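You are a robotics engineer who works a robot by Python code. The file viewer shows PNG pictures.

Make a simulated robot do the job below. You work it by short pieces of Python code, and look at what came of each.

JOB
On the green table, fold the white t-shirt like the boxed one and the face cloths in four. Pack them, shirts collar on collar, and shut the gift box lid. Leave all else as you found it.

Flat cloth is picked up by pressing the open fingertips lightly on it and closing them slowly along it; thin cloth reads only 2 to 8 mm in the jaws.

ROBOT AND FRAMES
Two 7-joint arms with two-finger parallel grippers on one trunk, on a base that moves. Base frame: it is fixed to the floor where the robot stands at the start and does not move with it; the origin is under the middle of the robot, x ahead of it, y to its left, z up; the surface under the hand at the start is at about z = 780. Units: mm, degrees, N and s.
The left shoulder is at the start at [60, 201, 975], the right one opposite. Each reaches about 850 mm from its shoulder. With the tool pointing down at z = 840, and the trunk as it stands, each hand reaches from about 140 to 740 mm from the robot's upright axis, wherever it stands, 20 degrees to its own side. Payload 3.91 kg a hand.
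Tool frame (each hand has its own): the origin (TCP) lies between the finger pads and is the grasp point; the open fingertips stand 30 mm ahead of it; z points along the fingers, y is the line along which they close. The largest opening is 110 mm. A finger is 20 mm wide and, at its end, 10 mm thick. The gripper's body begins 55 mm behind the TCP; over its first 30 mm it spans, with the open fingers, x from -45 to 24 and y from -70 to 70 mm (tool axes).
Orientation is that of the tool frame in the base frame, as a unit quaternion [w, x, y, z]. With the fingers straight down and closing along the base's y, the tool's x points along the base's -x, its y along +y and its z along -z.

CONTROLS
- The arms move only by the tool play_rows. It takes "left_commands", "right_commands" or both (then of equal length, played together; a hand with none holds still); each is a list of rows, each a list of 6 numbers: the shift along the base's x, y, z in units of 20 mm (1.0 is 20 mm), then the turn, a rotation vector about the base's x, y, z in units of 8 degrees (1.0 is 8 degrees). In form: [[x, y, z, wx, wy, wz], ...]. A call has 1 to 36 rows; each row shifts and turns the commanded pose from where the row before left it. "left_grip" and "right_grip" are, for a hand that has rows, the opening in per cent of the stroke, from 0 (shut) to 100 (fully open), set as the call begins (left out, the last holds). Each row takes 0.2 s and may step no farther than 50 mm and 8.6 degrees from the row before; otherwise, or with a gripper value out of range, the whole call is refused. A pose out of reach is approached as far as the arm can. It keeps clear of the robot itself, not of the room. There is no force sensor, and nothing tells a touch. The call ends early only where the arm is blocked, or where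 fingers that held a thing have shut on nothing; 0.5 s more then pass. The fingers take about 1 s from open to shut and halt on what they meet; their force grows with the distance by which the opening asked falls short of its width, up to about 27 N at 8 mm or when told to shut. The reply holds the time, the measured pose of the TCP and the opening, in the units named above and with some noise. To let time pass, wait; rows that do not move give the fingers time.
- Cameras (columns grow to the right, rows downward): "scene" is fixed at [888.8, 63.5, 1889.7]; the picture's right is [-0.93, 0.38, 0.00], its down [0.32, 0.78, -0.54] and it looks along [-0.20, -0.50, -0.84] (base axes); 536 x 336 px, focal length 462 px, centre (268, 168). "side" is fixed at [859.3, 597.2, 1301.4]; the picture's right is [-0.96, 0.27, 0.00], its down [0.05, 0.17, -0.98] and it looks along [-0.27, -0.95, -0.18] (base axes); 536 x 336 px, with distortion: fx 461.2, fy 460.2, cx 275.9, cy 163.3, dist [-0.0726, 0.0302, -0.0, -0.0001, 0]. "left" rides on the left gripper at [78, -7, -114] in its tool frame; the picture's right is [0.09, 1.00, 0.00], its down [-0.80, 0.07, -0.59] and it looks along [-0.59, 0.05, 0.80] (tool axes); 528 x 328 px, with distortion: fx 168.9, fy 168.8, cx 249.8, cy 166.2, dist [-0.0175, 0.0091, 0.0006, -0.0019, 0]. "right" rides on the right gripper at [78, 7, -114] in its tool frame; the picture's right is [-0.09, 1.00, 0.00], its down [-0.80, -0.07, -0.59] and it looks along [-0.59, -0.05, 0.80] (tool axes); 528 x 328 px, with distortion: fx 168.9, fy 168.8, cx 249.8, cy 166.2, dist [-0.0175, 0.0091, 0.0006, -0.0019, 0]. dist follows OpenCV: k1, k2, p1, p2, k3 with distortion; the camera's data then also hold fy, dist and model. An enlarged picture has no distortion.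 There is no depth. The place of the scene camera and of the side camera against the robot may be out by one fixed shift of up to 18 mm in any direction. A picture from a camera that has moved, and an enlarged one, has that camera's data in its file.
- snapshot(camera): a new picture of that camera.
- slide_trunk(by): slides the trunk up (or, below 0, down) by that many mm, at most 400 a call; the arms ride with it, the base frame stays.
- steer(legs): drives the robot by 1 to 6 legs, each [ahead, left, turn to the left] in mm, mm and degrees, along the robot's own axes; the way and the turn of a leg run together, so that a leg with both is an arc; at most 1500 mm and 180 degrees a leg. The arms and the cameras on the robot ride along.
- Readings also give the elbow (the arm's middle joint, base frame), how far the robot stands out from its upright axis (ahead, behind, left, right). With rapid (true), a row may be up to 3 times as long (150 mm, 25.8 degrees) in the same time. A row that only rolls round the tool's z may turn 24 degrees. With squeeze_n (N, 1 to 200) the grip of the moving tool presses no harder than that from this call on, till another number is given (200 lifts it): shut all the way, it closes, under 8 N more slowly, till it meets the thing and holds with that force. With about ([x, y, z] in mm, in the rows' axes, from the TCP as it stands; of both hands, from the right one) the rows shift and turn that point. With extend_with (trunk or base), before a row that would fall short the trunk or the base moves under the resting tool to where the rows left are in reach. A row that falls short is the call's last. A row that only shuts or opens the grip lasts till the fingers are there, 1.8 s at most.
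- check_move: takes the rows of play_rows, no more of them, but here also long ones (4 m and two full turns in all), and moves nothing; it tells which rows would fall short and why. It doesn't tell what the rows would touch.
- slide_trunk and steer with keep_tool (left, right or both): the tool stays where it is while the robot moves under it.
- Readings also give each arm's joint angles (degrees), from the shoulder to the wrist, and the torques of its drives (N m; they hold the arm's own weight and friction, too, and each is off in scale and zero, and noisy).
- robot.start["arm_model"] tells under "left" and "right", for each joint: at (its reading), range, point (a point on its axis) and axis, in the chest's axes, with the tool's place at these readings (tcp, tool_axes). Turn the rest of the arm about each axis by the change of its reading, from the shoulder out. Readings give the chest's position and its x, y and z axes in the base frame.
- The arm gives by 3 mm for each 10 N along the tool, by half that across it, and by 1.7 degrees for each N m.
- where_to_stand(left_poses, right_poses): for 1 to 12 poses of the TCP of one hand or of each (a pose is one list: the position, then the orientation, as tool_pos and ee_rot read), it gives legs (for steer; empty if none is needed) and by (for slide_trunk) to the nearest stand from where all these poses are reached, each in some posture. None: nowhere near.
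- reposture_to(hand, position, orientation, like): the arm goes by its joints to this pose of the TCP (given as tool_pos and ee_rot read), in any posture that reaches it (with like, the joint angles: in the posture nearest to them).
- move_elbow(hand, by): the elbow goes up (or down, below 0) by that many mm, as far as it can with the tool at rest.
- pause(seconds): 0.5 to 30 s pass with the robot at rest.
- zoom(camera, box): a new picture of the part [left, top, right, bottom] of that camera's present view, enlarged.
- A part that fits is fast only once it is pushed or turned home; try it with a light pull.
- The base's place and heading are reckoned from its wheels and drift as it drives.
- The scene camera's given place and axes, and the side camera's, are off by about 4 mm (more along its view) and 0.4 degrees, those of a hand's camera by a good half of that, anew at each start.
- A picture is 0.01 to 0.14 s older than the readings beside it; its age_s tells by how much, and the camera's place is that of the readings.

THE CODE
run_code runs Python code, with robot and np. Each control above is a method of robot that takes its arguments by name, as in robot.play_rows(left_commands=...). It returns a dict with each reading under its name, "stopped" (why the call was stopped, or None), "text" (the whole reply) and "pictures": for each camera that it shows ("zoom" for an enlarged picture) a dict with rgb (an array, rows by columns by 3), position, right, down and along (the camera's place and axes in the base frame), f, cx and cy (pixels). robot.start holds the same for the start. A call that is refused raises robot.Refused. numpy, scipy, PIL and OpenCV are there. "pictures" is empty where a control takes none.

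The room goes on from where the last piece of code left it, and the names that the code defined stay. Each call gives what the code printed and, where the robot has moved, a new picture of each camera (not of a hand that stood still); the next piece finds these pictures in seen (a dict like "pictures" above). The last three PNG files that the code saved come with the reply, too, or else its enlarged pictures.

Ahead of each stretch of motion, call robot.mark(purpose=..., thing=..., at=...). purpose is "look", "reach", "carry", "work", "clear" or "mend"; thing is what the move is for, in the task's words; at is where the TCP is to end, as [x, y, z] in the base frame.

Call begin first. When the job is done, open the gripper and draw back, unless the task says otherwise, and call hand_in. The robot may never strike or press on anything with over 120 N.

Request:
begin()

```text
The code runs in /workdir/runs/start0.
time: 0.0
left_tool_pos: [377.0, 23.1, 1216.8]
left_ee_rot: [-0.001, 0.0, 1.0, 0.001]
left_width: 110.2
left_joint angles: [-51.6, 25.1, -10.9, 55.3, -11.3, 113.0, 38.0]
left_joint torques: [-3.74, -9.35, 0.69, -6.19, 0.05, 0.07, -0.02]
left_elbow: [149.0, 201.0, 1301.0]
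right_tool_pos: [338.7, -387.5, 1192.4]
right_ee_rot: [0.0, 0.001, 1.0, 0.001]
right_width: 110.2
right_joint angles: [29.2, -1.5, 22.3, 68.0, -20.5, 109.6, -14.3]
right_joint torques: [-2.41, -9.02, 2.27, -5.53, 0.06, 0.04, 0.06]
right_elbow: [52.0, -313.0, 1293.0]
trunk travel left (down, up): [-419.0, 171.0]
robot x, y, heading: [-1.1, 3.1, -0.1]
stands out: [430.0, 290.0, 300.0, 460.0]
chest position: [1.2, -0.8, 974.3]
chest axes: [[1.0, 0.0, -0.0012], [0.0, 1.0, 0.0008], [0.0012, -0.0008, 1.0]]
at 0 s; pictures: scene, right, left, side
```

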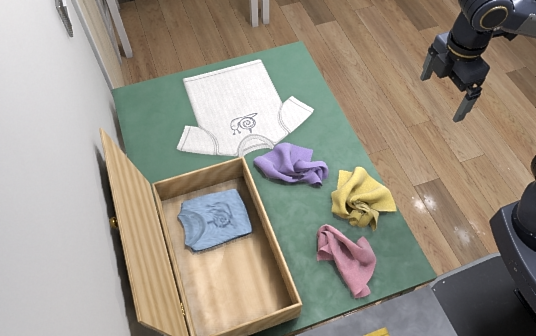

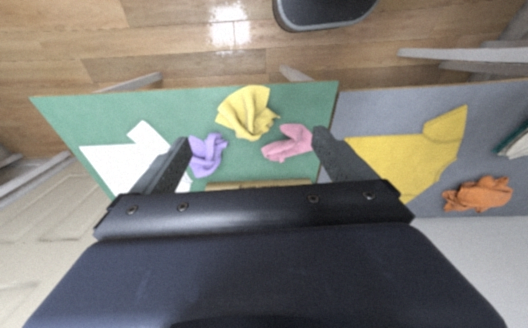

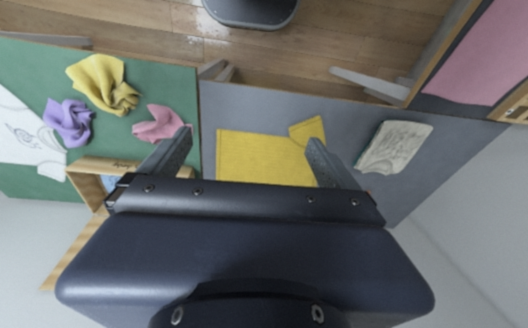

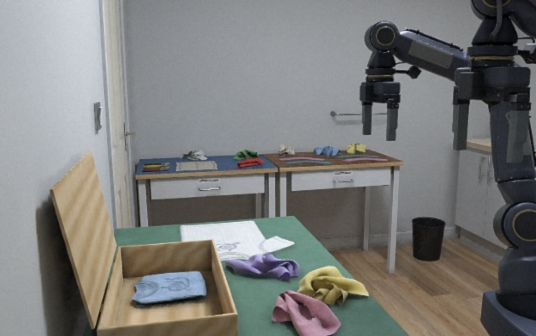

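```python
import numpy as np, cv2, json
from PIL import Image
print(robot.start.keys())
print(robot.start['text'])
print(robot.start['arm_model'])
for k,v in robot.start['pictures'].items():
    print(k,{a:(b if a!='rgb' else b.shape) for a,b in v.items()})
def save(p,name):
    Image.fromarray(p['rgb'] if isinstance(p,dict) else p).save(name)
z1=robot.zoom(camera='scene',box=[160,50,340,170])['pictures']['zoom']
z2=robot.zoom(camera='scene',box=[90,120,320,336])['pictures']['zoom']
z3=robot.zoom(camera='scene',box=[240,130,420,310])['pictures']['zoom']
for z in (z1,z2,z3): print({a:(b if a!='rgb' else b.shape) for a,b in z.items()})
save(z1,'z1.png');save(z2,'z2.png');save(z3,'z3.png')
```

```text
dict_keys(['stopped', 'text', 'time', 'left_tool_pos', 'left_ee_rot', 'left_width', 'left_joint angles', 'left_joint torques', 'left_elbow', 'right_tool_pos', 'right_ee_rot', 'right_width', 'right_joint angles', 'right_joint torques', 'right_elbow', 'trunk travel left (down, up)', 'robot x, y, heading', 'stands out', 'chest position', 'chest axes', 'pictures', 'arm_model'])
time: 0.0
left_tool_pos: [377.0, 23.1, 1216.8]
left_ee_rot: [-0.001, 0.0, 1.0, 0.001]
left_width: 110.2
left_joint angles: [-51.6, 25.1, -10.9, 55.3, -11.3, 113.0, 38.0]
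left_joint torques: [-3.74, -9.35, 0.69, -6.19, 0.05, 0.07, -0.02]
left_elbow: [149.0, 201.0, 1301.0]
right_tool_pos: [338.7, -387.5, 1192.4]
right_ee_rot: [0.0, 0.001, 1.0, 0.001]
right_width: 110.2
right_joint angles: [29.2, -1.5, 22.3, 68.0, -20.5, 109.6, -14.3]
right_joint torques: [-2.41, -9.02, 2.27, -5.53, 0.06, 0.04, 0.06]
right_elbow: [52.0, -313.0, 1293.0]
trunk travel left (down, up): [-419.0, 171.0]
robot x, y, heading: [-1.1, 3.1, -0.1]
stands out: [430.0, 290.0, 300.0, 460.0]
chest position: [1.2, -0.8, 974.3]
chest axes: [[1.0, 0.0, -0.0012], [0.0, 1.0, 0.0008], [0.0012, -0.0008, 1.0]]
{'left': {'at': [-51.6, 25.14, -10.89, 55.26, -11.26, 113.03, 37.98], 'range': [[-129.0, 129.0], [-84.0, 118.0], [-147.0, 147.0], [2.0, 152.0], [-164.0, 164.0], [-115.0, 115.0], [-172.0, 172.0]], 'point': [[59.0, 146.9, -151.0], [58.8, 202.2, 0.1], [85.5, 202.0, 98.0], [147.6, 201.7, 326.3], [220.0, 145.2, 365.4], [373.9, 25.1, 448.6], [374.0, 25.1, 378.6]], 'axis': [[-0.0011, 0.3437, 0.9391], [0.784, 0.5833, -0.2125], [-0.2627, 0.0015, -0.9649], [0.6636, 0.7263, -0.1795], [-0.7254, 0.5658, -0.3921], [0.615, 0.7885, 0.0002], [-0.0009, 0.0005, 1.0]], 'slides': [False, False, False, False, False, False, False], 'tcp': [374.1, 25.0, 243.6], 'tool_axes': [[-1.0, -0.0005, -0.0009], [-0.0005, 1.0, -0.0005], [0.0009, -0.0005, -1.0]]}, 'right': {'at': [29.18, -1.46, 22.34, 67.98, -20.53, 109.59, -14.3], 'range': [[-129.0, 129.0], [-84.0, 118.0], [-147.0, 147.0], [2.0, 152.0], [-164.0, 164.0], [-115.0, 115.0], [-172.0, 172.0]], 'point': [[59.0, -145.6, -150.8], [58.8, -200.6, 0.5], [56.5, -234.1, 96.1], [50.9, -312.3, 319.4], [141.9, -335.7, 353.1], [335.3, -385.6, 424.8], [335.5, -385.6, 354.8]], 'axis': [[0.0011, 0.3422, -0.9397], [0.4872, 0.8204, 0.2993], [-0.0234, -0.3304, 0.9436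], [0.1188, 0.9362, 0.3307], [0.9115, -0.235, 0.3377], [0.2494, 0.9684, 0.0007], [0.0027, 0.0, -1.0]], 'slides': [False, False, False, False, False, False, False], 'tcp': [335.9, -385.6, 219.8], 'tool_axes': [[-1.0, 0.0025, -0.0027], [0.0025, 1.0, 0.0], [0.0027, 0.0, -1.0]]}}
scene {'position': array([ 888.8,   63.5, 1889.7]), 'right': array([-0.9268,  0.3756,  0.    ]), 'down': array([ 0.3161,  0.7799, -0.5403]), 'along': array([-0.2029, -0.5007, -0.8415]), 'f': 461.6, 'cx': 268.0, 'cy': 168.0, 'age_s': 0.02, 'rgb': (336, 536, 3)}
right {'position': array([ 260.6, -380.7, 1306.6]), 'right': array([0.0909, 0.9959, 0.0028]), 'down': array([ 0.8006, -0.0747,  0.5947]), 'along': array([ 0.5924, -0.0517, -0.8039]), 'f': 168.9, 'cx': 249.8, 'cy': 166.2, 'fy': 168.8, 'dist': array([-0.0175,  0.0091,  0.0006, -0.0019,  0.    ]), 'model': 'radial', 'age_s': 0.048, 'rgb': (328, 528, 3)}
left {'position': array([ 299.8,   15.8, 1331.4]), 'right': array([-0.0884,  0.9961,  0.0024]), 'down': array([0.8018, 0.0697, 0.5936]), 'along': array([ 0.5911,  0.0544, -0.8048]), 'f': 168.9, 'cx': 249.8, 'cy': 166.2, 'fy': 168.8, 'dist': array([-0.0175,  0.0091,  0.0006, -0.0019,  0.    ]), 'model': 'radial', 'age_s': 0.02, 'rgb': (328, 528, 3)}
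side {'position': array([ 859.3,  597.2, 1301.4]), 'right': array([-0.9618,  0.2737,  0.    ]), 'down': array([ 0.0497,  0.1745, -0.9834]), 'along': array([-0.2692, -0.9459, -0.1814]), 'f': 461.2, 'cx': 275.9, 'cy': 163.3, 'fy': 460.2, 'dist': array([-0.0726,  0.0302, -0.    , -0.0001,  0.    ]), 'model': 'radial', 'age_s': 0.033, 'rgb': (336, 536, 3)}
{'position': array([ 888.8,   63.5, 1889.7]), 'right': array([-0.9268,  0.3756,  0.    ]), 'down': array([ 0.3161,  0.7799, -0.5403]), 'along': array([-0.2029, -0.5007, -0.8415]), 'f': 1292.4, 'cx': 318.4, 'cy': 330.4, 'age_s': 0.02, 'rgb': (336, 536, 3)}
{'position': array([ 888.8,   63.5, 1889.7]), 'right': array([-0.9268,  0.3756,  0.    ]), 'down': array([ 0.3161,  0.7799, -0.5403]), 'along': array([-0.2029, -0.5007, -0.8415]), 'f': 718.0, 'cx': 366.0, 'cy': 74.7, 'age_s': 0.02, 'rgb': (336, 536, 3)}
{'position': array([ 888.8,   63.5, 1889.7]), 'right': array([-0.9268,  0.3756,  0.    ]), 'down': array([ 0.3161,  0.7799, -0.5403]), 'along': array([-0.2029, -0.5007, -0.8415]), 'f': 861.6, 'cx': 152.3, 'cy': 70.9, 'age_s': 0.02, 'rgb': (336, 536, 3)}
at 0 s; pictures: z1.png, z2.png, z3.png
```

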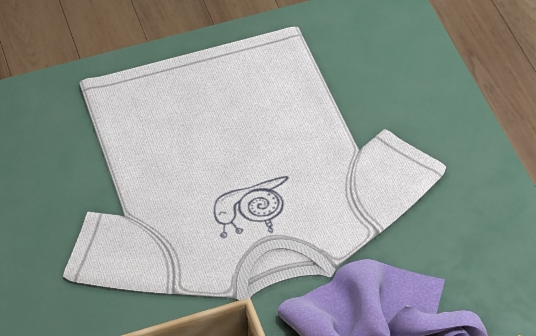

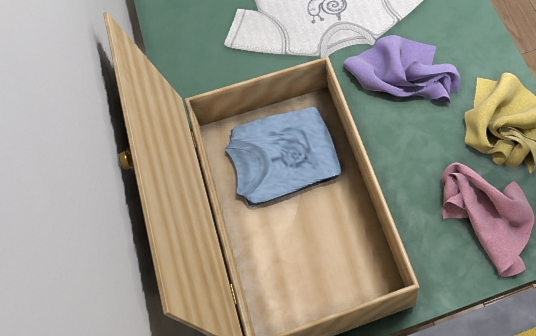

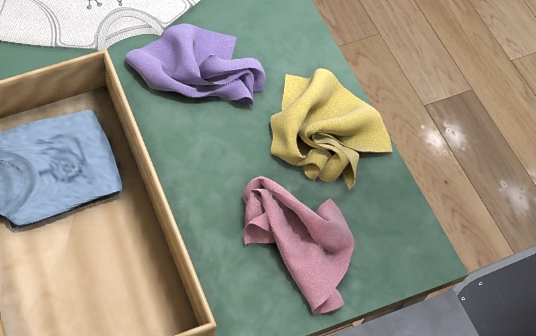

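```python
def ray(p,u,v):
    x=(u-p['cx'])/p['f']; y=(v-p['cy'])/p.get('fy',p['f'])
    if 'dist' in p and p['dist'] is not None:
        K=np.array([[p['f'],0,p['cx']],[0,p.get('fy',p['f']),p['cy']],[0,0,1.]])
        x,y=cv2.undistortPoints(np.array([[[u,v]]],float),K,np.array(p['dist'],float))[0,0]
    d=np.array(p['along'])+x*np.array(p['right'])+y*np.array(p['down'])
    return np.array(p['position'],float),d/np.linalg.norm(d)
def onz(p,u,v,z):
    o,d=ray(p,u,v); return o+d*(z-o[2])/d[2]
def proj(p,P):
    P=np.asarray(P,float); sh=P.shape[:-1]; Q=P.reshape(-1,3)-np.array(p['position'])
    zc=Q@np.array(p['along']); x=Q@np.array(p['right'])/zc; y=Q@np.array(p['down'])/zc
    if 'dist' in p and p['dist'] is not None:
        k1,k2,p1,p2,k3=p['dist']; r2=x*x+y*y; f=1+k1*r2+k2*r2*r2+k3*r2**3
        x,y=x*f+2*p1*x*y+p2*(r2+2*x*x), y*f+p1*(r2+2*y*y)+2*p2*x*y
    uv=np.stack([x*p['f']+p['cx'],y*p.get('fy',p['f'])+p['cy']],-1); uv[zc<=0]=-1e4
    return uv.reshape(sh+(2,))
def tri(*obs):
    A=np.zeros((3,3));b=np.zeros(3);R=[]
    for p,u,v in obs:
        o,d=ray(p,u,v);M=np.eye(3)-np.outer(d,d);A+=M;b+=M@o;R.append((o,M))
    X=np.linalg.solve(A,b); return X,[round(float(np.linalg.norm(M@(X-o))),1) for o,M in R]
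def zoom(cam,box): return robot.zoom(camera=cam,box=[int(b) for b in box])['pictures']['zoom']
def big(p,name,s=2):
    im=p['rgb'] if isinstance(p,dict) else p
    Image.fromarray(cv2.resize(im,None,fx=s,fy=s,interpolation=cv2.INTER_CUBIC)).save(name)
zb=zoom('scene',[165,175,265,260]); big(zb,'a.png')
zs=zoom('side',[110,240,250,325]); big(zs,'b.png')
zs2=zoom('side',[30,140,400,336]); big(zs2,'c.png')
```

```text
at 0 s; pictures: a.png, b.png, c.png
```

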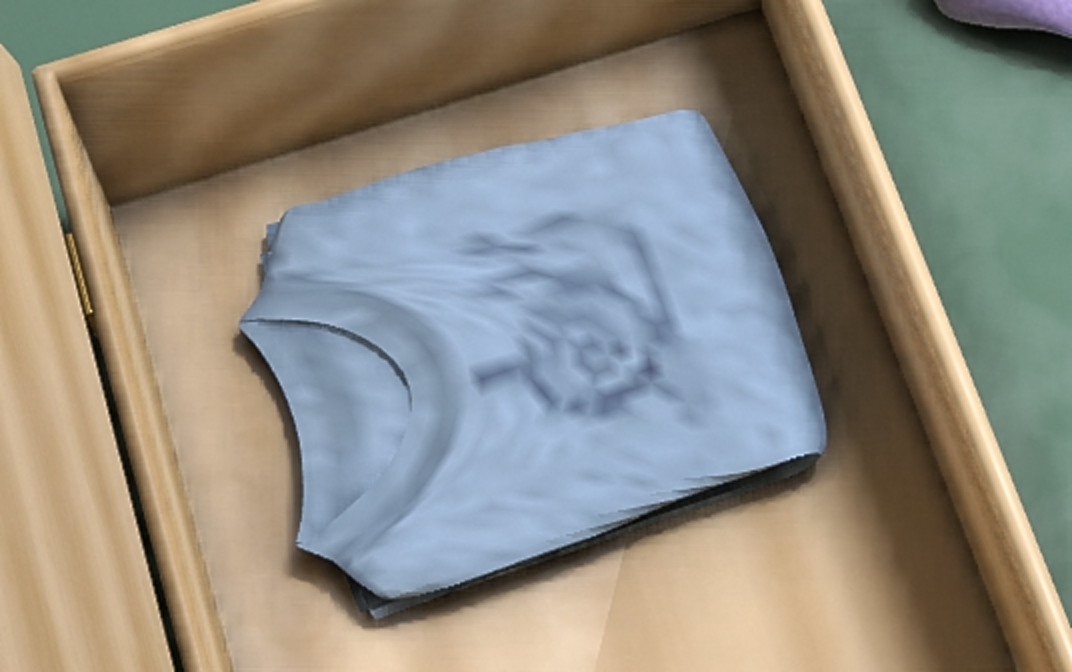

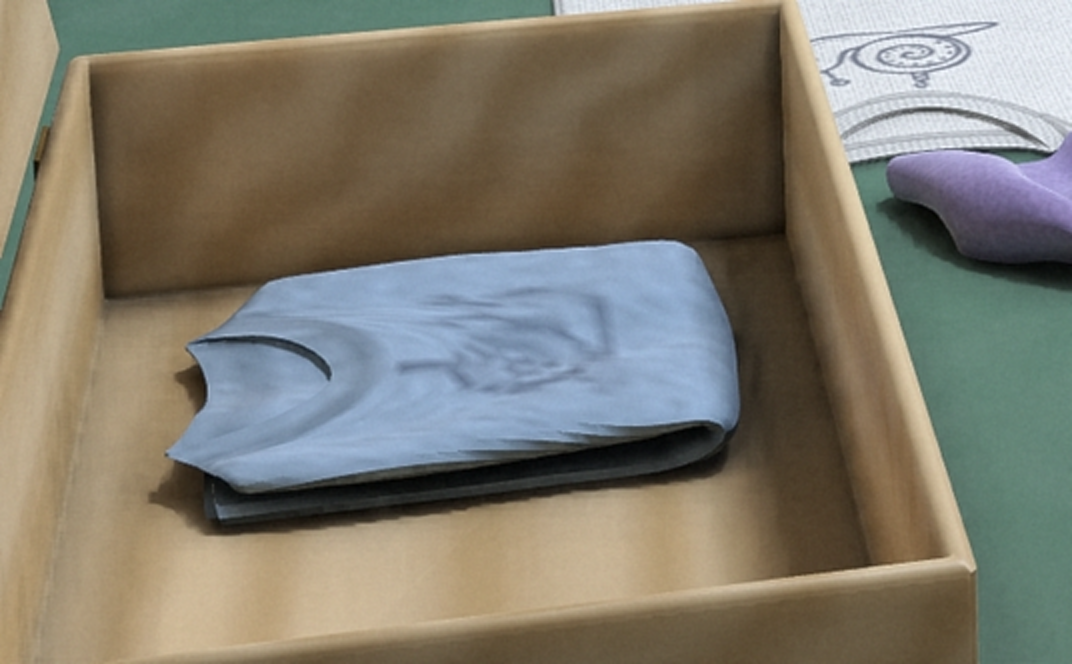

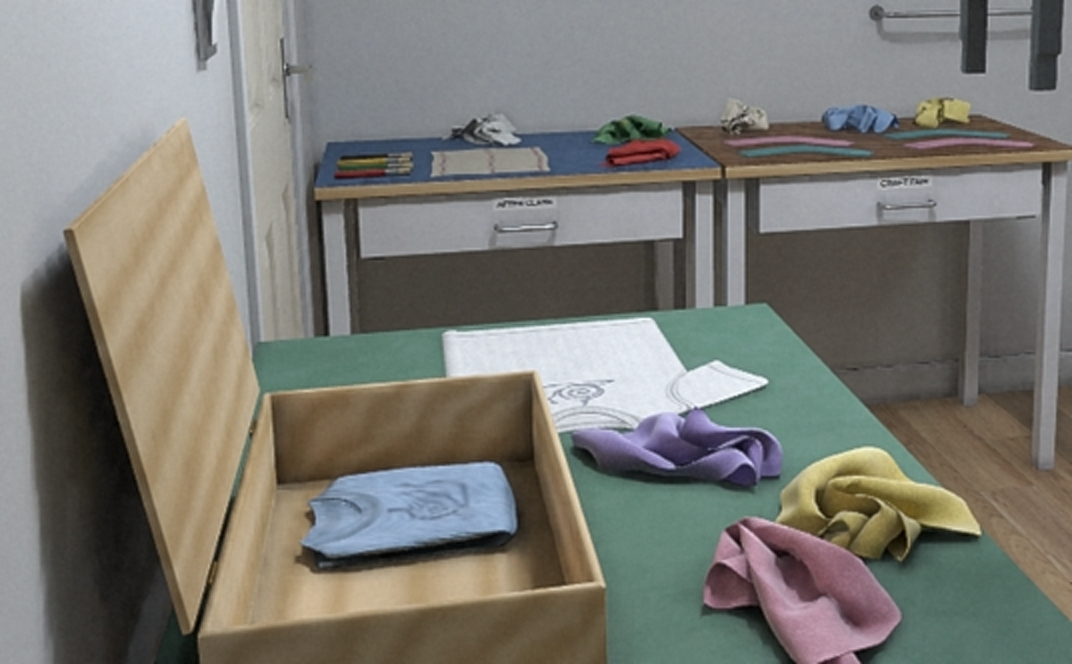

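```python
S=robot.start['pictures']; sc=S['scene']; sd=S['side']
def fz(z,u,v,s=2): return (z,(u+0.5)/s-0.5,(v+0.5)/s-0.5)
print('table far-right corner',tri((sc,302,41),fz(zs2,766,304)))
print('hem corner R',tri((z1,298,27),fz(zs2,653,318)))
print('hem corner L',tri((z1,80,82),fz(zs2,443,332)))
print('sleeve a',tri((z1,385,130),fz(zs2,719,361)))
print('sleeve b',tri((z1,446,168),fz(zs2,769,380)))
print('box far right top',tri((z2,327,57),fz(zs2,537,372)))
print('box far left top',tri((z2,185,99),fz(zs2,264,394)))
print('box near right top',tri((z2,418,288),fz(zs2,604,585)))
print('lid far top',tri((z2,107,12),fz(zs2,185,119)))
print('lid near top',tri((z2,165,314),fz(zs2,66,231)))
print('blue collar far',tri(fz(zb,240,325),fz(zs,188,346)))
print('blue collar near',tri(fz(zb,297,545),fz(zs,167,456)))
print('blue shoulder near',tri(fz(zb,385,597),fz(zs,243,491)))
print('blue shoulder far',tri(fz(zb,287,210),fz(zs,268,282)))
print('blue fold far',tri(fz(zb,695,111),fz(zs,683,242)))
print('blue fold near',tri(fz(zb,820,455),fz(zs,722,425)))
print('blue bottom near',tri(fz(zb,375,618),fz(zs,220,525)))
print('box floor far left',tri(fz(zb,112,207),fz(zs,104,299)))
print('box floor far right',tri(fz(zb,765,12),fz(zs,786,234)))
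def ortho(p,x0,x1,y0,y1,z,s=1.5,grid=50):
    # picture: up = +x, left = +y
    W=int((y1-y0)*s);H=int((x1-x0)*s)
    ys=y1-(np.arange(W)+.5)/s; xs=x1-(np.arange(H)+.5)/s
    X,Y=np.meshgrid(xs,ys,indexing='ij'); P=np.stack([X,Y,np.full_like(X,z)],-1)
    uv=proj(p,P).astype(np.float32)
    im=cv2.remap(p['rgb'],uv[...,0],uv[...,1],cv2.INTER_CUBIC)
    if grid:
        ov=im.copy()
        for x in range(int(np.ceil(x0/grid))*grid,int(x1)+1,grid):
            r=int((x1-x)*s); cv2.line(ov,(0,r),(W,r),(255,0,0),1)
        for y in range(int(np.ceil(y0/grid))*grid,int(y1)+1,grid):
            c=int((y1-y)*s); cv2.line(ov,(c,0),(c,H),(255,0,0),1)
        im=cv2.addWeighted(im,.75,ov,.25,0)
        for x in range(int(np.ceil(x0/grid))*grid,int(x1)+1,grid):
            cv2.putText(im,str(x),(2,int((x1-x)*s)-2),0,.4,(255,255,0),1,cv2.LINE_AA)
        for y in range(int(np.ceil(y0/grid))*grid,int(y1)+1,grid):
            cv2.putText(im,str(y),(int((y1-y)*s)+2,12),0,.4,(255,255,0),1,cv2.LINE_AA)
    return im
zz=zoom('scene',[90,30,450,336])
Image.fromarray(ortho(zz,250,1150,-1350,-50,780,s=1.0)).save('a.png')
```

```text
table far-right corner (array([  317.07502443, -1042.16699054,   775.45946228]), [3.9, 3.9])
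hem corner R (array([  484.87803013, -1006.84852935,   780.50909385]), [3.3, 3.3])
hem corner L (array([  753.65532335, -1017.07133673,   782.2130708 ]), [4.0, 4.0])
sleeve a (array([ 451.85252256, -816.75750102,  782.26792417]), [1.0, 1.0])
sleeve b (array([ 413.24902777, -740.49886304,  782.3373875 ]), [2.6, 2.6])
box far right top (array([ 693.70028888, -603.57785536,  867.22697216]), [2.8, 2.8])
box far left top (array([ 942.14534767, -612.75222466,  867.39482035]), [4.1, 4.1])
box near right top (array([ 711.37382625, -182.96036579,  868.95226559]), [2.0, 2.0])
lid far top (array([ 992.60285455, -614.56547333, 1124.63253171]), [3.8, 3.8])
lid near top (array([1013.05148637, -195.21712384, 1124.41942591]), [3.0, 3.0])
blue collar far (array([ 906.5337703 , -540.76190532,  789.32107353]), [3.4, 3.4])
blue collar near (array([ 911.14515667, -455.70423317,  792.17825294]), [3.1, 3.1])
blue shoulder near (array([ 889.27061925, -428.49830874,  790.87665279]), [2.3, 2.3])
blue shoulder far (array([ 880.04328893, -574.16553712,  794.36651297]), [3.9, 3.9])
blue fold far (array([ 739.41160844, -555.37247029,  800.33260085]), [4.5, 4.5])
blue fold near (array([ 743.96110387, -419.91610599,  797.01032699]), [3.3, 3.3])
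blue bottom near (array([ 895.42107662, -426.85691763,  781.63383866]), [3.3, 3.3])
box floor far left (array([ 935.66876638, -605.5661266 ,  781.2165163 ]), [4.0, 4.0])
box floor far right (array([ 698.96247789, -595.02931966,  781.64938733]), [3.7, 3.7])
at 0 s; pictures: a.png
```

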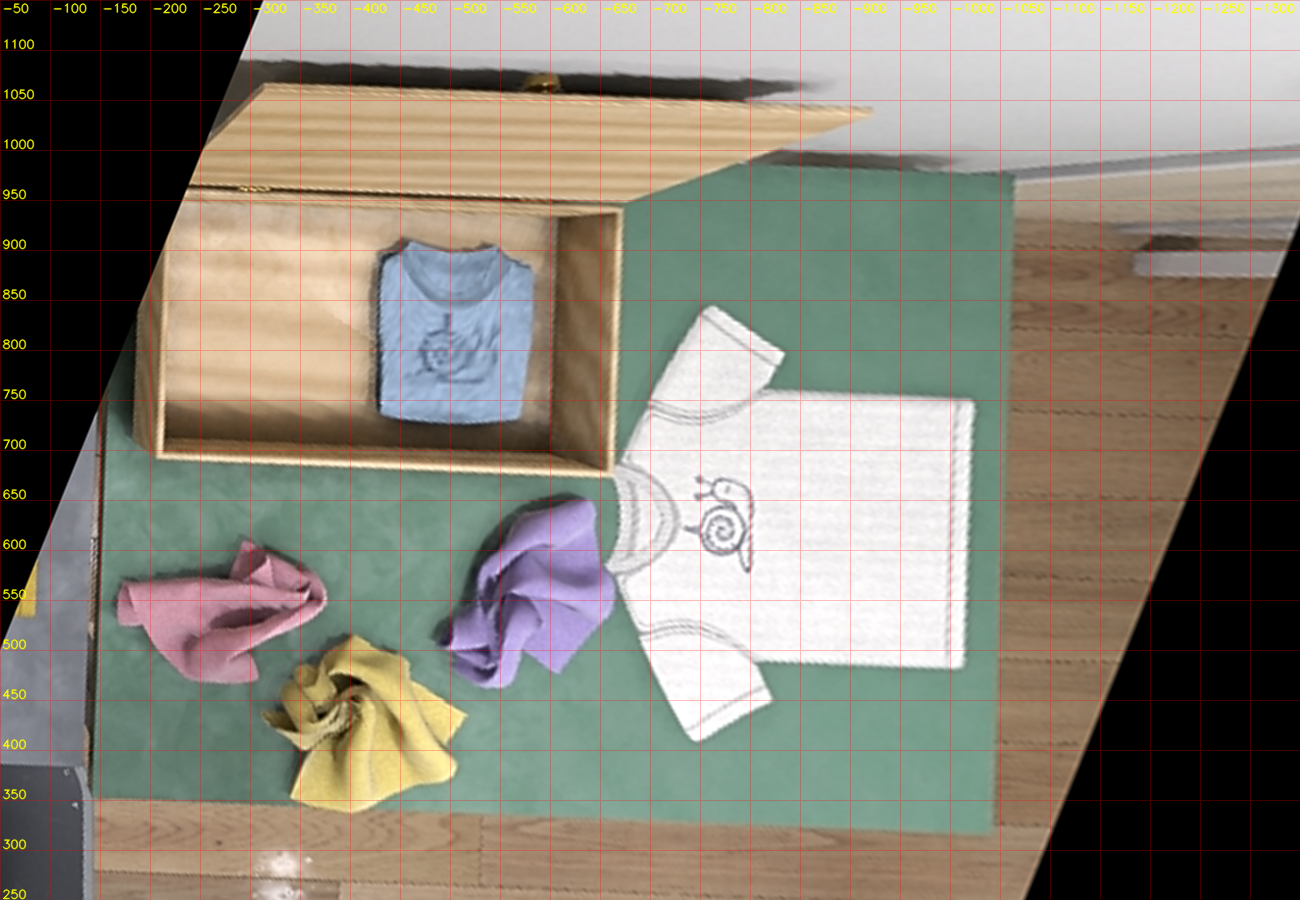

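```python
from scipy.spatial.transform import Rotation as Rot
def q2R(q): return Rot.from_quat([q[1],q[2],q[3],q[0]]).as_matrix()
def R2q(R):
    q=Rot.from_matrix(R).as_quat(); return [float(q[3]),float(q[0]),float(q[1]),float(q[2])]
st=robot.start
def tips(st,h):
    R=q2R(st[h+'_ee_rot']);p=np.array(st[h+'_tool_pos']);w=st[h+'_width']/2
    return np.array([p+R@np.array([sx*10,sy*(w+t),30]) for sy in(-1,1) for sx in(-1,1) for t in(0,10)])
def draw(p,pts,s=2,col=(255,0,0),im=None,r=2):
    if im is None: im=cv2.resize(p['rgb'],None,fx=s,fy=s,interpolation=cv2.INTER_CUBIC)
    for u,v in proj(p,np.array(pts)).reshape(-1,2):
        if abs(u)<5000 and abs(v)<5000: cv2.circle(im,(int(round((u+.5)*s-.5)),int(round((v+.5)*s-.5))),r,col,-1)
    return im
za=zoom('scene',[400,0,536,130]); zc=zoom('side',[340,10,536,175])
Image.fromarray(draw(za,tips(st,'right'))).save('a.png')
Image.fromarray(draw(zc,np.vstack([tips(st,'right'),tips(st,'left')]))).save('b.png')
big(zoom('side',[380,100,536,336]),'c.png')
```

```text
at 0 s; pictures: a.png, b.png, c.png
```

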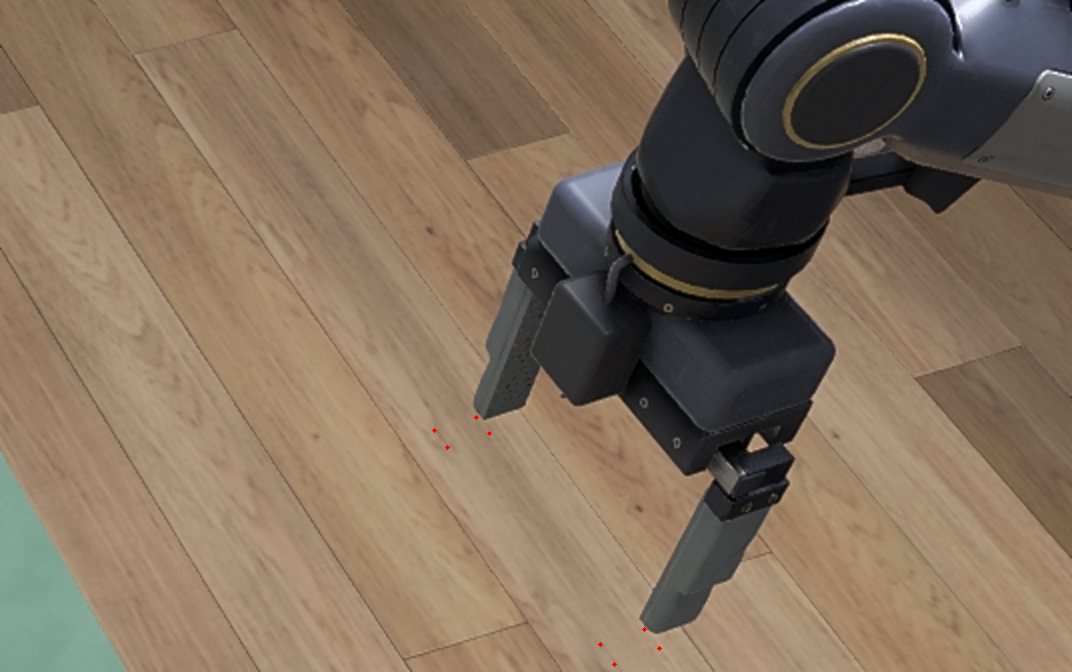

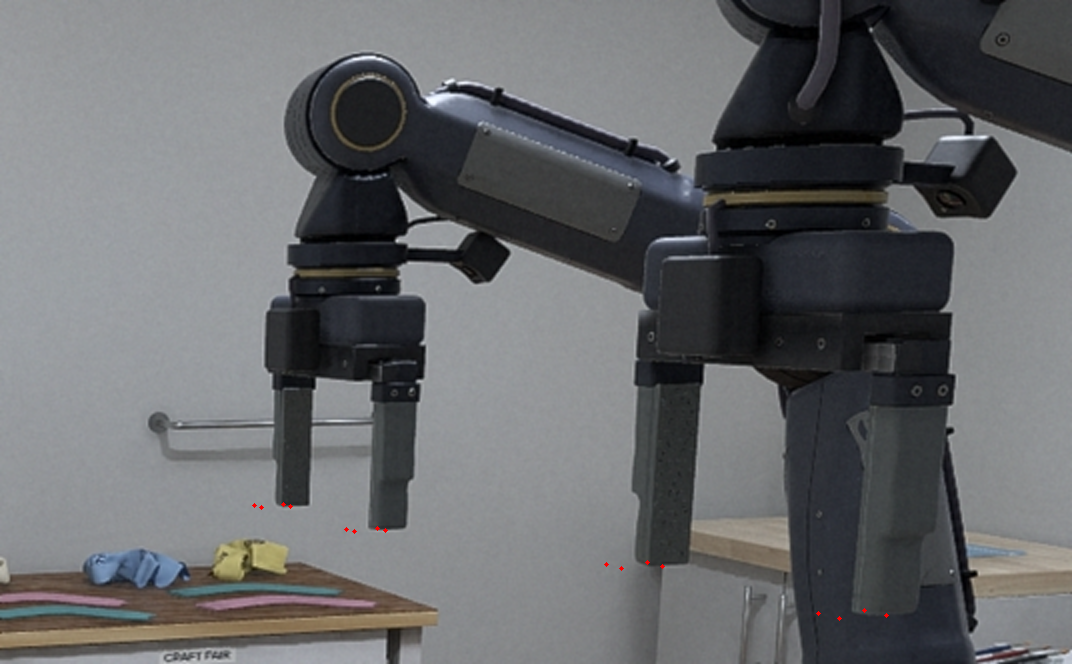

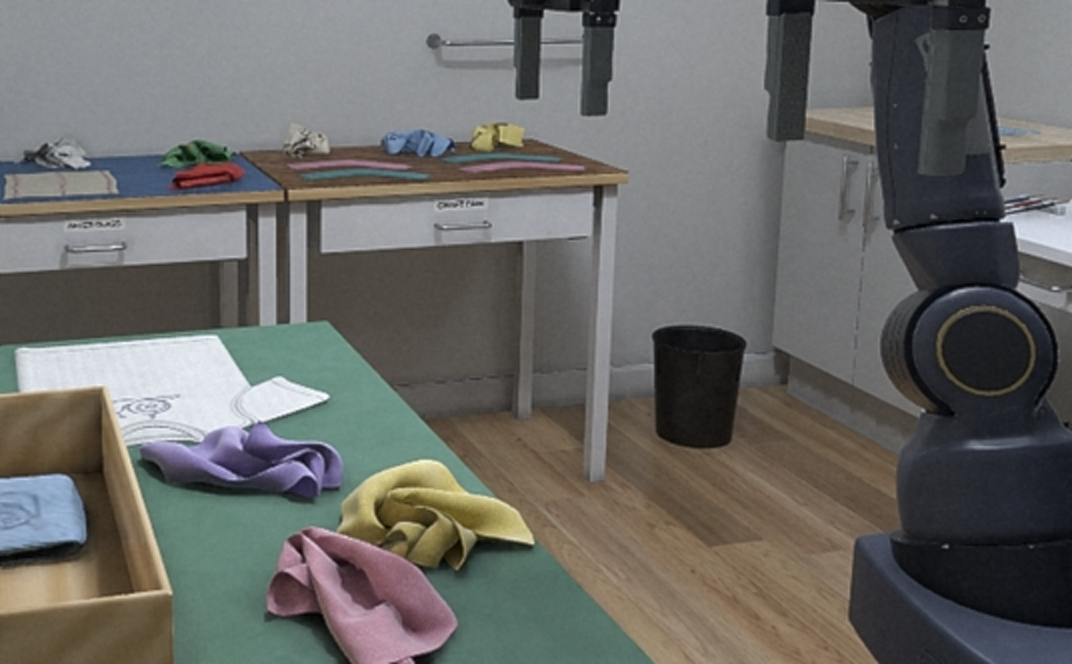

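```python
r1=zoom('right',[20,80,200,200]); r2=zoom('right',[180,70,350,190]); l1=zoom('left',[0,40,210,190])
big(r1,'a.png');big(r2,'b.png');big(l1,'c.png')
print({a:(b if a!='rgb' else b.shape) for a,b in r1.items()})
```

```text
{'position': array([ 260.6, -380.7, 1306.6]), 'right': array([0.0909, 0.9959, 0.0028]), 'down': array([ 0.8006, -0.0747,  0.5947]), 'along': array([ 0.5924, -0.0517, -0.8039]), 'f': 459.3, 'cx': 642.0, 'cy': 236.1, 'age_s': 0.048, 'rgb': (328, 528, 3)}
at 0 s; pictures: a.png, b.png, c.png
```

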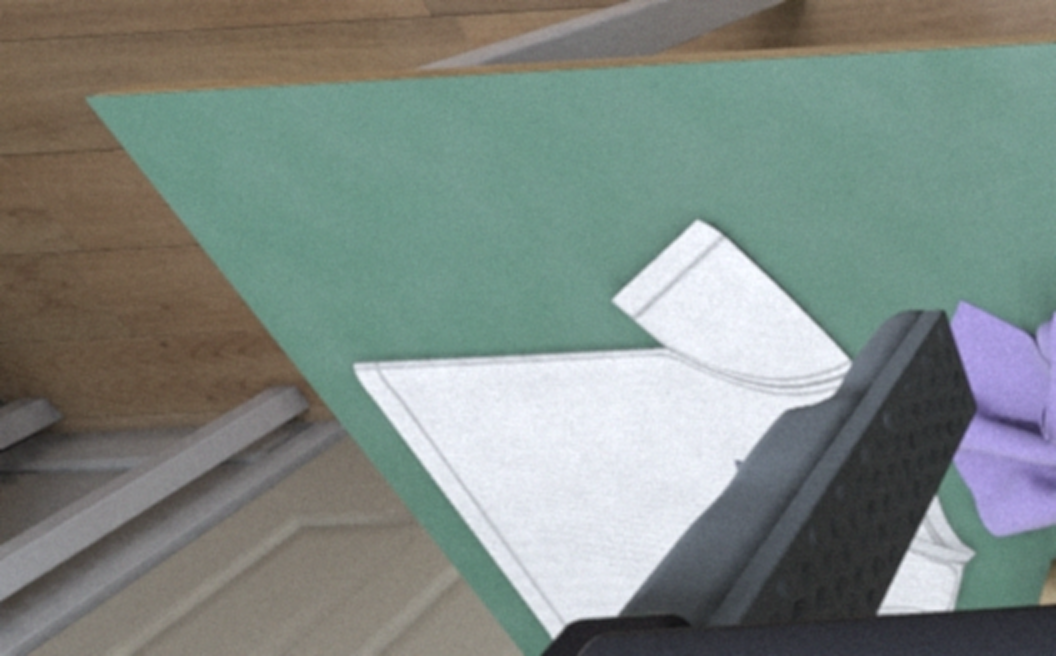

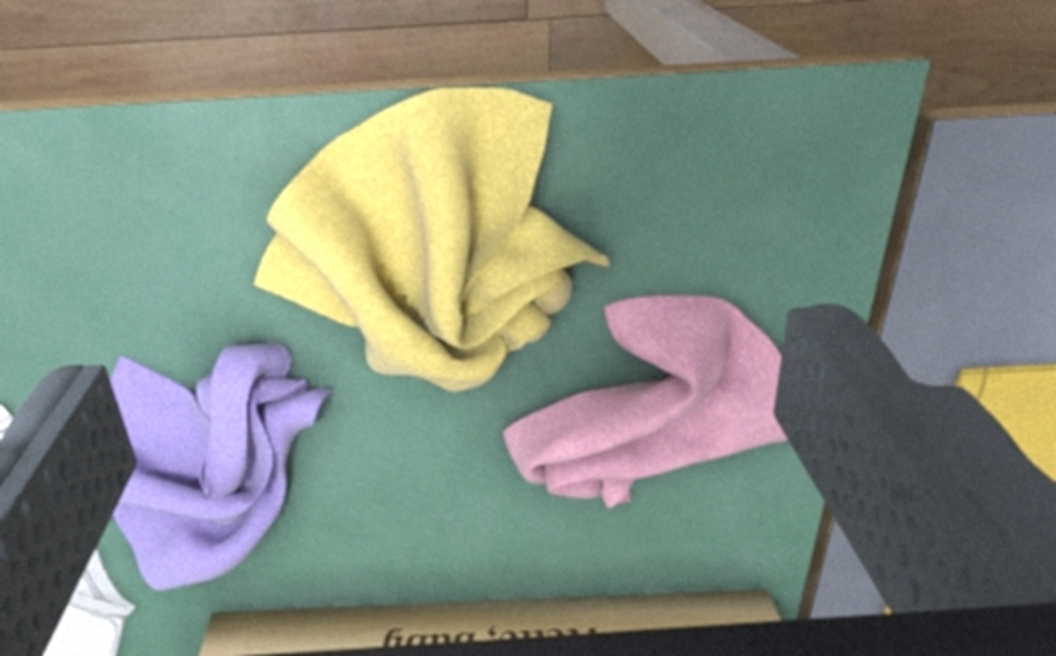

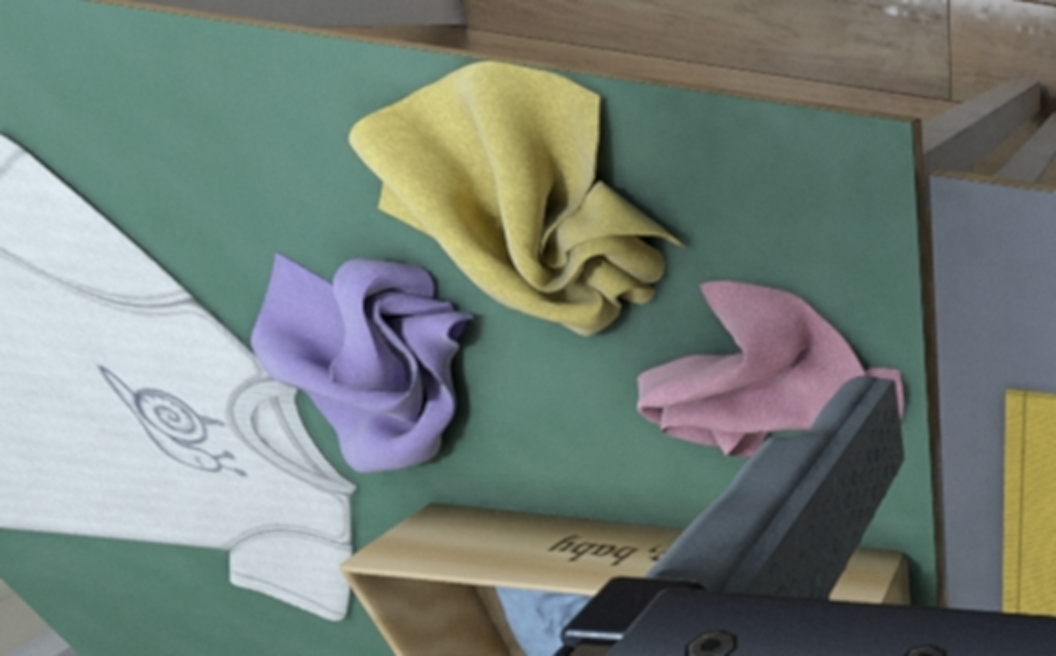

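```python
from scipy.optimize import least_squares
CAL={c:np.zeros(6) for c in('scene','side','left','right')}
def cor(p,cam,cal=None):
    # correction is given in the camera's own axes (right, down, along)
    c=CAL[cam] if cal is None else cal
    M=np.stack([p['right'],p['down'],p['along']],1); U,_,Vt=np.linalg.svd(M); M=U@Vt
    q=dict(p); q['position']=np.array(p['position'])+M@c[:3]
    M2=M@Rot.from_rotvec(np.radians(c[3:])).as_matrix()
    q['right'],q['down'],q['along']=M2.T; q['cam']=cam; q['raw']=p
    return q
OBS={
'T1':[('side',)+fz(zs2,766,304),('right',)+fz(r1,87,99),('scene',sc,302,41)],
'T2':[('right',)+fz(r2,924,61),('left',)+fz(l1,915,121),('scene',z3,468,274)],
'hemR':[('scene',z1,299,27),('side',)+fz(zs2,653,318),('right',)+fz(r1,354,365)],
'sla':[('scene',z1,385,130),('side',)+fz(zs2,719,361),('right',)+fz(r1,612,300)],
'slb':[('scene',z1,446,168),('side',)+fz(zs2,769,380),('right',)+fz(r1,699,220)],
'pu1':[('scene',z3,236,38),('right',)+fz(r2,120,357),('left',)+fz(l1,277,254)],
'ye1':[('scene',z3,391,151),('side',)+fz(zs2,981,534),('right',)+fz(r2,551,103),('left',)+fz(l1,599,96)],
'ye2':[('scene',z3,286,74),('right',)+fz(r2,254,285),('left',)+fz(l1,379,209)],
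'ye3':[('scene',z3,351,190),('side',)+fz(zs2,901,561),('right',)+fz(r2,609,265),('left',)+fz(l1,685,246)],
'pi1':[('scene',z3,330,198),('right',)+fz(r2,605,306),('left',)+fz(l1,700,285)],
'boxFR':[('scene',z2,327,57),('side',)+fz(zs2,537,372),('left',)+fz(l1,341,566)],
'boxFL':[('scene',z2,185,99),('side',)+fz(zs2,264,394)],
'boxNR':[('scene',z2,418,288),('side',)+fz(zs2,604,585)],
'lidF':[('scene',z2,107,12),('side',)+fz(zs2,185,119)],
'lidN':[('scene',z2,165,314),('side',)+fz(zs2,66,231)],
'hemL':[('scene',z1,80,82),('side',)+fz(zs2,443,332)],
'bcF':[('scene',)+fz(zb,240,325),('side',)+fz(zs,188,346)],
'bcN':[('scene',)+fz(zb,297,545),('side',)+fz(zs,167,456)],
'bsN':[('scene',)+fz(zb,385,597),('side',)+fz(zs,243,491)],
'bsF':[('scene',)+fz(zb,287,210),('side',)+fz(zs,268,282)],
'bfF':[('scene',)+fz(zb,695,111),('side',)+fz(zs,683,242)],
'bfN':[('scene',)+fz(zb,820,455),('side',)+fz(zs,722,425)],
'flFL':[('scene',)+fz(zb,112,207),('side',)+fz(zs,104,299)],
'flFR':[('scene',)+fz(zb,765,12),('side',)+fz(zs,786,234)],
'colF':[('right',)+fz(r1,975,553),('left',)+fz(l1,355,488)],
}
def tp(st,h,v): return np.array(st[h+'_tool_pos'])+q2R(st[h+'_ee_rot'])@np.array(v,float)
KN=[(tp(st,'right',[-10,-55,30]),'scene')+fz(za,483,419),(tp(st,'right',[10,-55,30]),'scene')+fz(za,524,407),
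(tp(st,'right',[-10,65,30]),'scene')+fz(za,655,633),(tp(st,'right',[10,65,30]),'scene')+fz(za,695,618),
(tp(st,'right',[-10,-55,30]),'side')+fz(zc,281,505),(tp(st,'right',[10,-55,30]),'side')+fz(zc,309,505),
(tp(st,'left',[-10,-55,30]),'side')+fz(zc,650,564),(tp(st,'left',[10,-55,30]),'side')+fz(zc,689,563),
(tp(st,'right',[10,-55,30]),'right')+fz(r1,944,310),(tp(st,'right',[-10,-55,30]),'right')+fz(r1,977,406),
(tp(st,'right',[10,55,30]),'right')+fz(r2,788,312),(tp(st,'right',[-10,55,30]),'right')+fz(r2,775,410),
(tp(st,'left',[10,-55,30]),'left')+fz(l1,895,381),(tp(st,'left',[-10,-55,30]),'left')+fz(l1,904,458)]
cams=['scene','side','left','right']
def bundle():
    names=list(OBS); X0=np.array([tri(*[o[1:] for o in OBS[n]])[0] for n in names])
    def miss(P,cam,p,u,v,c):
        q=cor(p,cam,c[cam]); o,d=ray(q,u,v); e=(P-o)-d*((P-o)@d); return np.array([e@q['right'],e@q['down']])
    def res(x,rep=False):
        c={k:x[6*i:6*i+6] for i,k in enumerate(cams)}; sh=x[24:27]; X=x[27:].reshape(-1,3); r=[]
        for n,P in zip(names,X):
            e=[miss(P,*o,c) for o in OBS[n]]; r+=[a/1.0 for a in e]
            if rep: print(n,P.round(1),[round(float(np.linalg.norm(a)),1) for a in e])
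        for k in KN:
            e=miss(*k,c); r.append(e/1.0)
            if rep: print('kn',k[1],e.round(1))
        for k in('scene','side'):
            p=S[k];M=np.stack([p['right'],p['down'],p['along']],1)
            r.append((c[k][:3]-M.T@sh)/np.array([2.5,2.5,4])); r.append(c[k][3:]/.3)
        for k in('left','right'): r.append(c[k][:3]/1.6); r.append(c[k][3:]/.17)
        r.append(sh/12)
        return np.concatenate(r)
    s=least_squares(res,np.concatenate([np.zeros(27),X0.ravel()]),loss='soft_l1')
    res(s.x,True)
    for i,k in enumerate(cams): CAL[k]=s.x[6*i:6*i+6]; print(k,CAL[k].round(2))
    print(s.x[24:27]); return dict(zip(names,s.x[27:].reshape(-1,3)))
PT=bundle()
```

```text
T1 [  337.8 -1033.8   776.7] [0.6, 0.6, 0.5]
T2 [ 373.4 -135.   774.2] [1.1, 1.2, 0.7]
hemR [ 504.3 -998.9  781.4] [0.2, 0.3, 0.4]
sla [ 474.3 -807.8  784.6] [0.8, 4.1, 0.4]
slb [ 432.7 -734.   782.1] [0.9, 0.7, 0.6]
pu1 [ 498.5 -600.1  777.4] [1.0, 0.8, 0.2]
ye1 [ 376.2 -331.3  782. ] [1.3, 0.3, 0.8, 0.1]
ye2 [ 458.5 -506.6  782.7] [0.2, 0.3, 0.3]
ye3 [ 463.8 -299.2  786.6] [1.5, 0.4, 0.6, 0.6]
pi1 [ 492.7 -300.7  779.3] [0.2, 0.5, 0.2]
boxFR [ 713.5 -596.2  868.3] [0.4, 0.4, 0.4]
boxFL [ 961.7 -605.4  869.4] [0.4, 0.5]
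boxNR [ 731.8 -175.   871.3] [0.5, 0.6]
lidF [1011.7 -608.  1125.9] [0.3, 0.3]
lidN [1032.2 -188.1 1126.1] [0.1, 0.1]
hemL [  773.4 -1009.9   783.6] [0.0, 0.0]
bcF [ 926.4 -533.1  791.7] [0.2, 0.2]
bcN [ 931.  -448.   794.7] [0.3, 0.3]
bsN [ 909.3 -420.6  793.5] [1.0, 1.1]
bsF [ 899.9 -566.5  796.6] [0.3, 0.3]
bfF [ 759.4 -547.8  802.1] [1.1, 1.3]
bfN [ 764.2 -412.   799.2] [0.2, 0.2]
flFL [ 955.4 -597.9  783.6] [0.3, 0.3]
flFR [ 719.1 -587.3  783.5] [0.4, 0.4]
colF [ 698.9 -649.6  780.7] [0.0, 0.0]
kn scene [0.4 0.6]
kn scene [0.6 0. ]
kn scene [-1.1 -0.1]
kn scene [ 0.1 -0.1]
kn side [0.1 0.4]
kn side [ 0.3 -0.3]
kn side [-0.4  0.1]
kn side [ 0.2 -0.4]
kn right [0.3 0. ]
kn right [0.5 1.1]
kn right [-1.4 -0.6]
kn right [-1.7  1.3]
kn left [ 0.1 -0.7]
kn left [0.4 0.7]
scene [-15.21  11.12  -9.62  -0.07  -0.16   0.05]
side [-1.662e+01  1.390e+00 -8.490e+00  1.000e-02  1.100e-01  8.000e-02]
left [-0.    0.94  0.15 -0.12 -0.11 -0.16]
right [-0.45  0.57  7.79  0.17  0.22  0.11]
[18.77700346  5.95847682  0.62897683]
at 0 s; pictures: none, as the robot has not moved
```

```python
ims=[];FZ={}
for h in('right','left'):
    row=[]
    for sy in(-1,1):
        P=np.array([tp(st,h,[sx*10,sy*55,30]) for sx in(-1,1)]); u,v=proj(S[h],P).mean(0)
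        z=zoom(h,[u-44,v-27,u+44,v+28]); FZ[h,sy]=z
        im=draw(z,P,s=1,r=1); im=draw(cor(z,h),P,s=1,col=(0,255,0),im=im,r=1); row.append(im)
        print(h,sy,proj(z,P).round(1).tolist(),proj(cor(z,h),P).round(1).tolist())
    ims.append(np.hstack(row))
im=np.vstack(ims); im=(255*(im/255.)**.6).astype(np.uint8)
Image.fromarray(im).save('a.png')
```

```text
right -1 [[286.5, 218.8], [251.9, 113.4]] [[269.8, 215.8], [232.2, 104.4]]
right 1 [[258.0, 222.8], [272.3, 110.2]] [[272.5, 216.1], [288.8, 97.1]]
left -1 [[277.6, 224.0], [263.1, 110.4]] [[279.7, 215.2], [265.4, 101.0]]
left 1 [[250.0, 220.5], [284.6, 114.9]] [[252.7, 213.6], [287.8, 107.5]]
at 0 s; pictures: a.png
```

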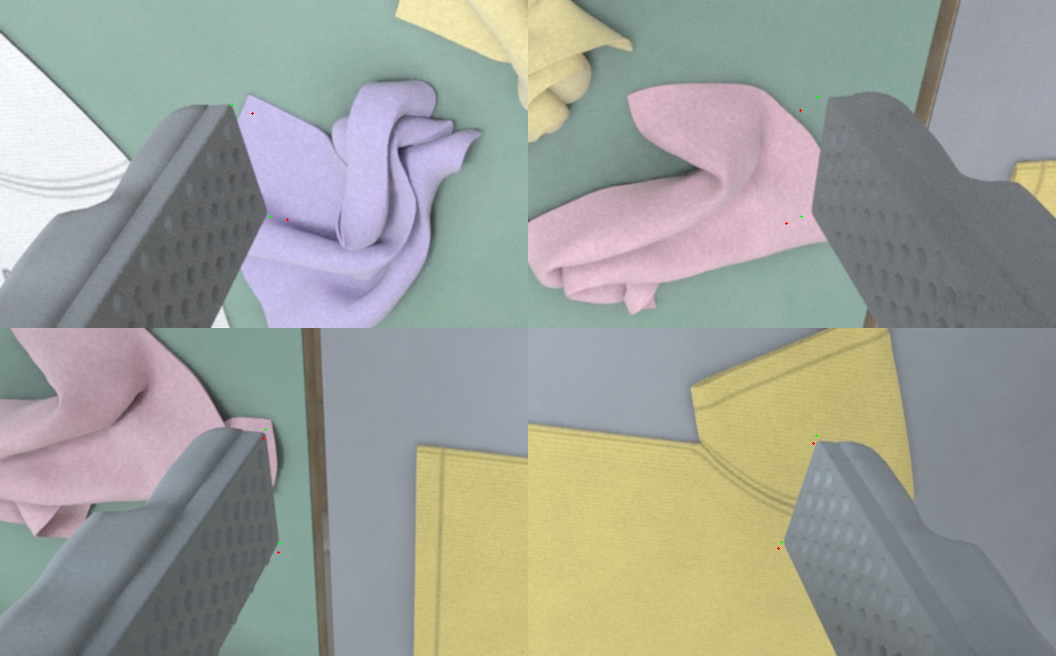

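```python
KN=KN[:8]+[(tp(st,h,[sx*10,sy*55.1,30]),h,FZ[h,sy],u,v) for h,sy,sx,u,v in [('right',-1,1,234,105),('right',-1,-1,267,212),('right',1,1,300,99),('right',1,-1,284,212),('left',-1,1,267,105),('left',-1,-1,279,217),('left',1,1,290,112),('left',1,-1,256,214)]]
OBS['sla']=[OBS['sla'][0],OBS['sla'][2]]
def bundle():
    names=list(OBS); X0=np.array([tri(*[o[1:] for o in OBS[n]])[0] for n in names])
    def miss(P,cam,p,u,v,c):
        q=cor(p,cam,c[cam]); o,d=ray(q,u,v); e=(P-o)-d*((P-o)@d); return np.array([e@q['right'],e@q['down']])
    def res(x,rep=False):
        c={k:x[6*i:6*i+6] for i,k in enumerate(cams)}; sh=x[24:27]; X=x[27:].reshape(-1,3); r=[]
        for n,P in zip(names,X):
            e=[miss(P,*o,c) for o in OBS[n]]; r+=[a/0.8 for a in e]
            if rep: print(n,P.round(1),[round(float(np.linalg.norm(a)),1) for a in e])
        for k in KN:
            e=miss(*k,c); r.append(e/(.7 if k[1] in('scene','side') else .4))
            if rep: print('kn',k[1],e.round(1),end='; ')
        for k in('scene','side'):
            p=S[k];M=np.stack([p['right'],p['down'],p['along']],1)
            r.append((c[k][:3]-M.T@sh)/np.array([3,3,9])); r.append(c[k][3:]/.3)
        for k in('left','right'): r.append(c[k][:3]/np.array([1.8,1.8,6])); r.append(c[k][3:]/.2)
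        r.append(sh/12)
        return np.concatenate(r)
    s=least_squares(res,np.concatenate([np.zeros(27),X0.ravel()]),loss='soft_l1')
    res(s.x,True);print()
    for i,k in enumerate(cams): CAL[k]=s.x[6*i:6*i+6]; print(k,CAL[k].round(2))
    print(s.x[24:27]); return dict(zip(names,s.x[27:].reshape(-1,3)))
PT=bundle()
Image.fromarray(ortho(cor(zz,'scene'),300,1100,-1100,-100,780,s=1.2)).save('a.png')
def zat(cam,P,half,p0=None):
    # enlarged, corrected picture around the base point P, half = half width in mm
    p=cor(p0 if p0 is not None else robot.snapshot(camera=cam)['pictures'][cam],cam)
    P=np.array(P,float);u,v=proj(p,P); d=(P-p['position'])@p['along']; H,W=p['rgb'].shape[:2]
    r=half*p['f']/d; a=r*H/W
    u=np.clip(u,r,W-r) if 2*r<W else W/2; v=np.clip(v,a,H-a) if 2*a<H else H/2
    return cor(zoom(cam,[max(0,u-r),max(0,v-a),min(W,u+r),min(H,v+a)]),cam)
```

```text
T1 [  338.  -1032.8   776.9] [0.7, 0.9, 0.5]
T2 [ 373.  -135.8  773.6] [1.4, 1.3, 0.7]
hemR [ 504.2 -998.   781.5] [0.3, 0.2, 0.7]
sla [ 474.9 -807.9  784.3] [0.1, 0.1]
slb [ 432.6 -733.5  782.4] [1.0, 0.7, 0.5]
pu1 [ 498.2 -600.2  777.5] [1.1, 0.7, 0.3]
ye1 [ 375.8 -331.8  781.8] [1.3, 0.4, 0.4, 0.1]
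ye2 [ 458.2 -506.8  782.5] [0.2, 0.3, 0.2]
ye3 [ 463.3 -299.8  786.5] [1.6, 0.2, 0.8, 0.4]
pi1 [ 492.3 -301.3  778.9] [0.1, 0.4, 0.2]
boxFR [ 712.9 -596.2  868.2] [0.4, 0.4, 0.3]
boxFL [ 960.9 -605.4  869.3] [0.4, 0.4]
boxNR [ 731.1 -175.4  871.4] [0.6, 0.6]
lidF [1010.8 -608.1 1125.6] [0.4, 0.4]
lidN [1031.2 -188.4 1125.9] [0.1, 0.1]
hemL [  772.8 -1009.7   783.4] [0.1, 0.1]
bcF [ 925.6 -533.2  791.7] [0.2, 0.2]
bcN [ 930.2 -448.1  794.7] [0.3, 0.3]
bsN [ 908.5 -420.7  793.5] [1.0, 1.2]
bsF [ 899.1 -566.6  796.6] [0.3, 0.3]
bfF [ 758.7 -547.9  802. ] [1.1, 1.2]
bfN [ 763.5 -412.2  799.3] [0.2, 0.2]
flFL [ 954.6 -598.   783.6] [0.3, 0.3]
flFR [ 718.5 -587.3  783.5] [0.3, 0.3]
colF [ 697.6 -648.9  781.3] [0.3, 0.3]
kn scene [0.3 0.5]; kn scene [ 0.6 -0.1]; kn scene [-1.1  0. ]; kn scene [ 0.2 -0. ]; kn side [-0.   0.2]; kn side [ 0.2 -0.5]; kn side [-0.3  0.1]; kn side [ 0.3 -0.4]; kn right [-0.1 -0.2]; kn right [0.5 0.6]; kn right [-0.3 -0.5]; kn right [-0.4  0.6]; kn left [-0.1 -0.2]; kn left [0.2 0.1]; kn left [ 0.1 -0.3]; kn left [-0.1  0.4]; 
scene [-13.93  10.57  -8.14  -0.08  -0.2    0.05]
side [-1.608e+01  1.150e+00 -7.140e+00 -1.000e-02  1.000e-01  7.000e-02]
left [-0.23  0.55  0.34 -0.1  -0.13 -0.17]
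right [-1.27  0.65  9.28  0.25  0.26  0.06]
[17.54730154  5.49944144  0.28780434]
at 0 s; pictures: a.png
```

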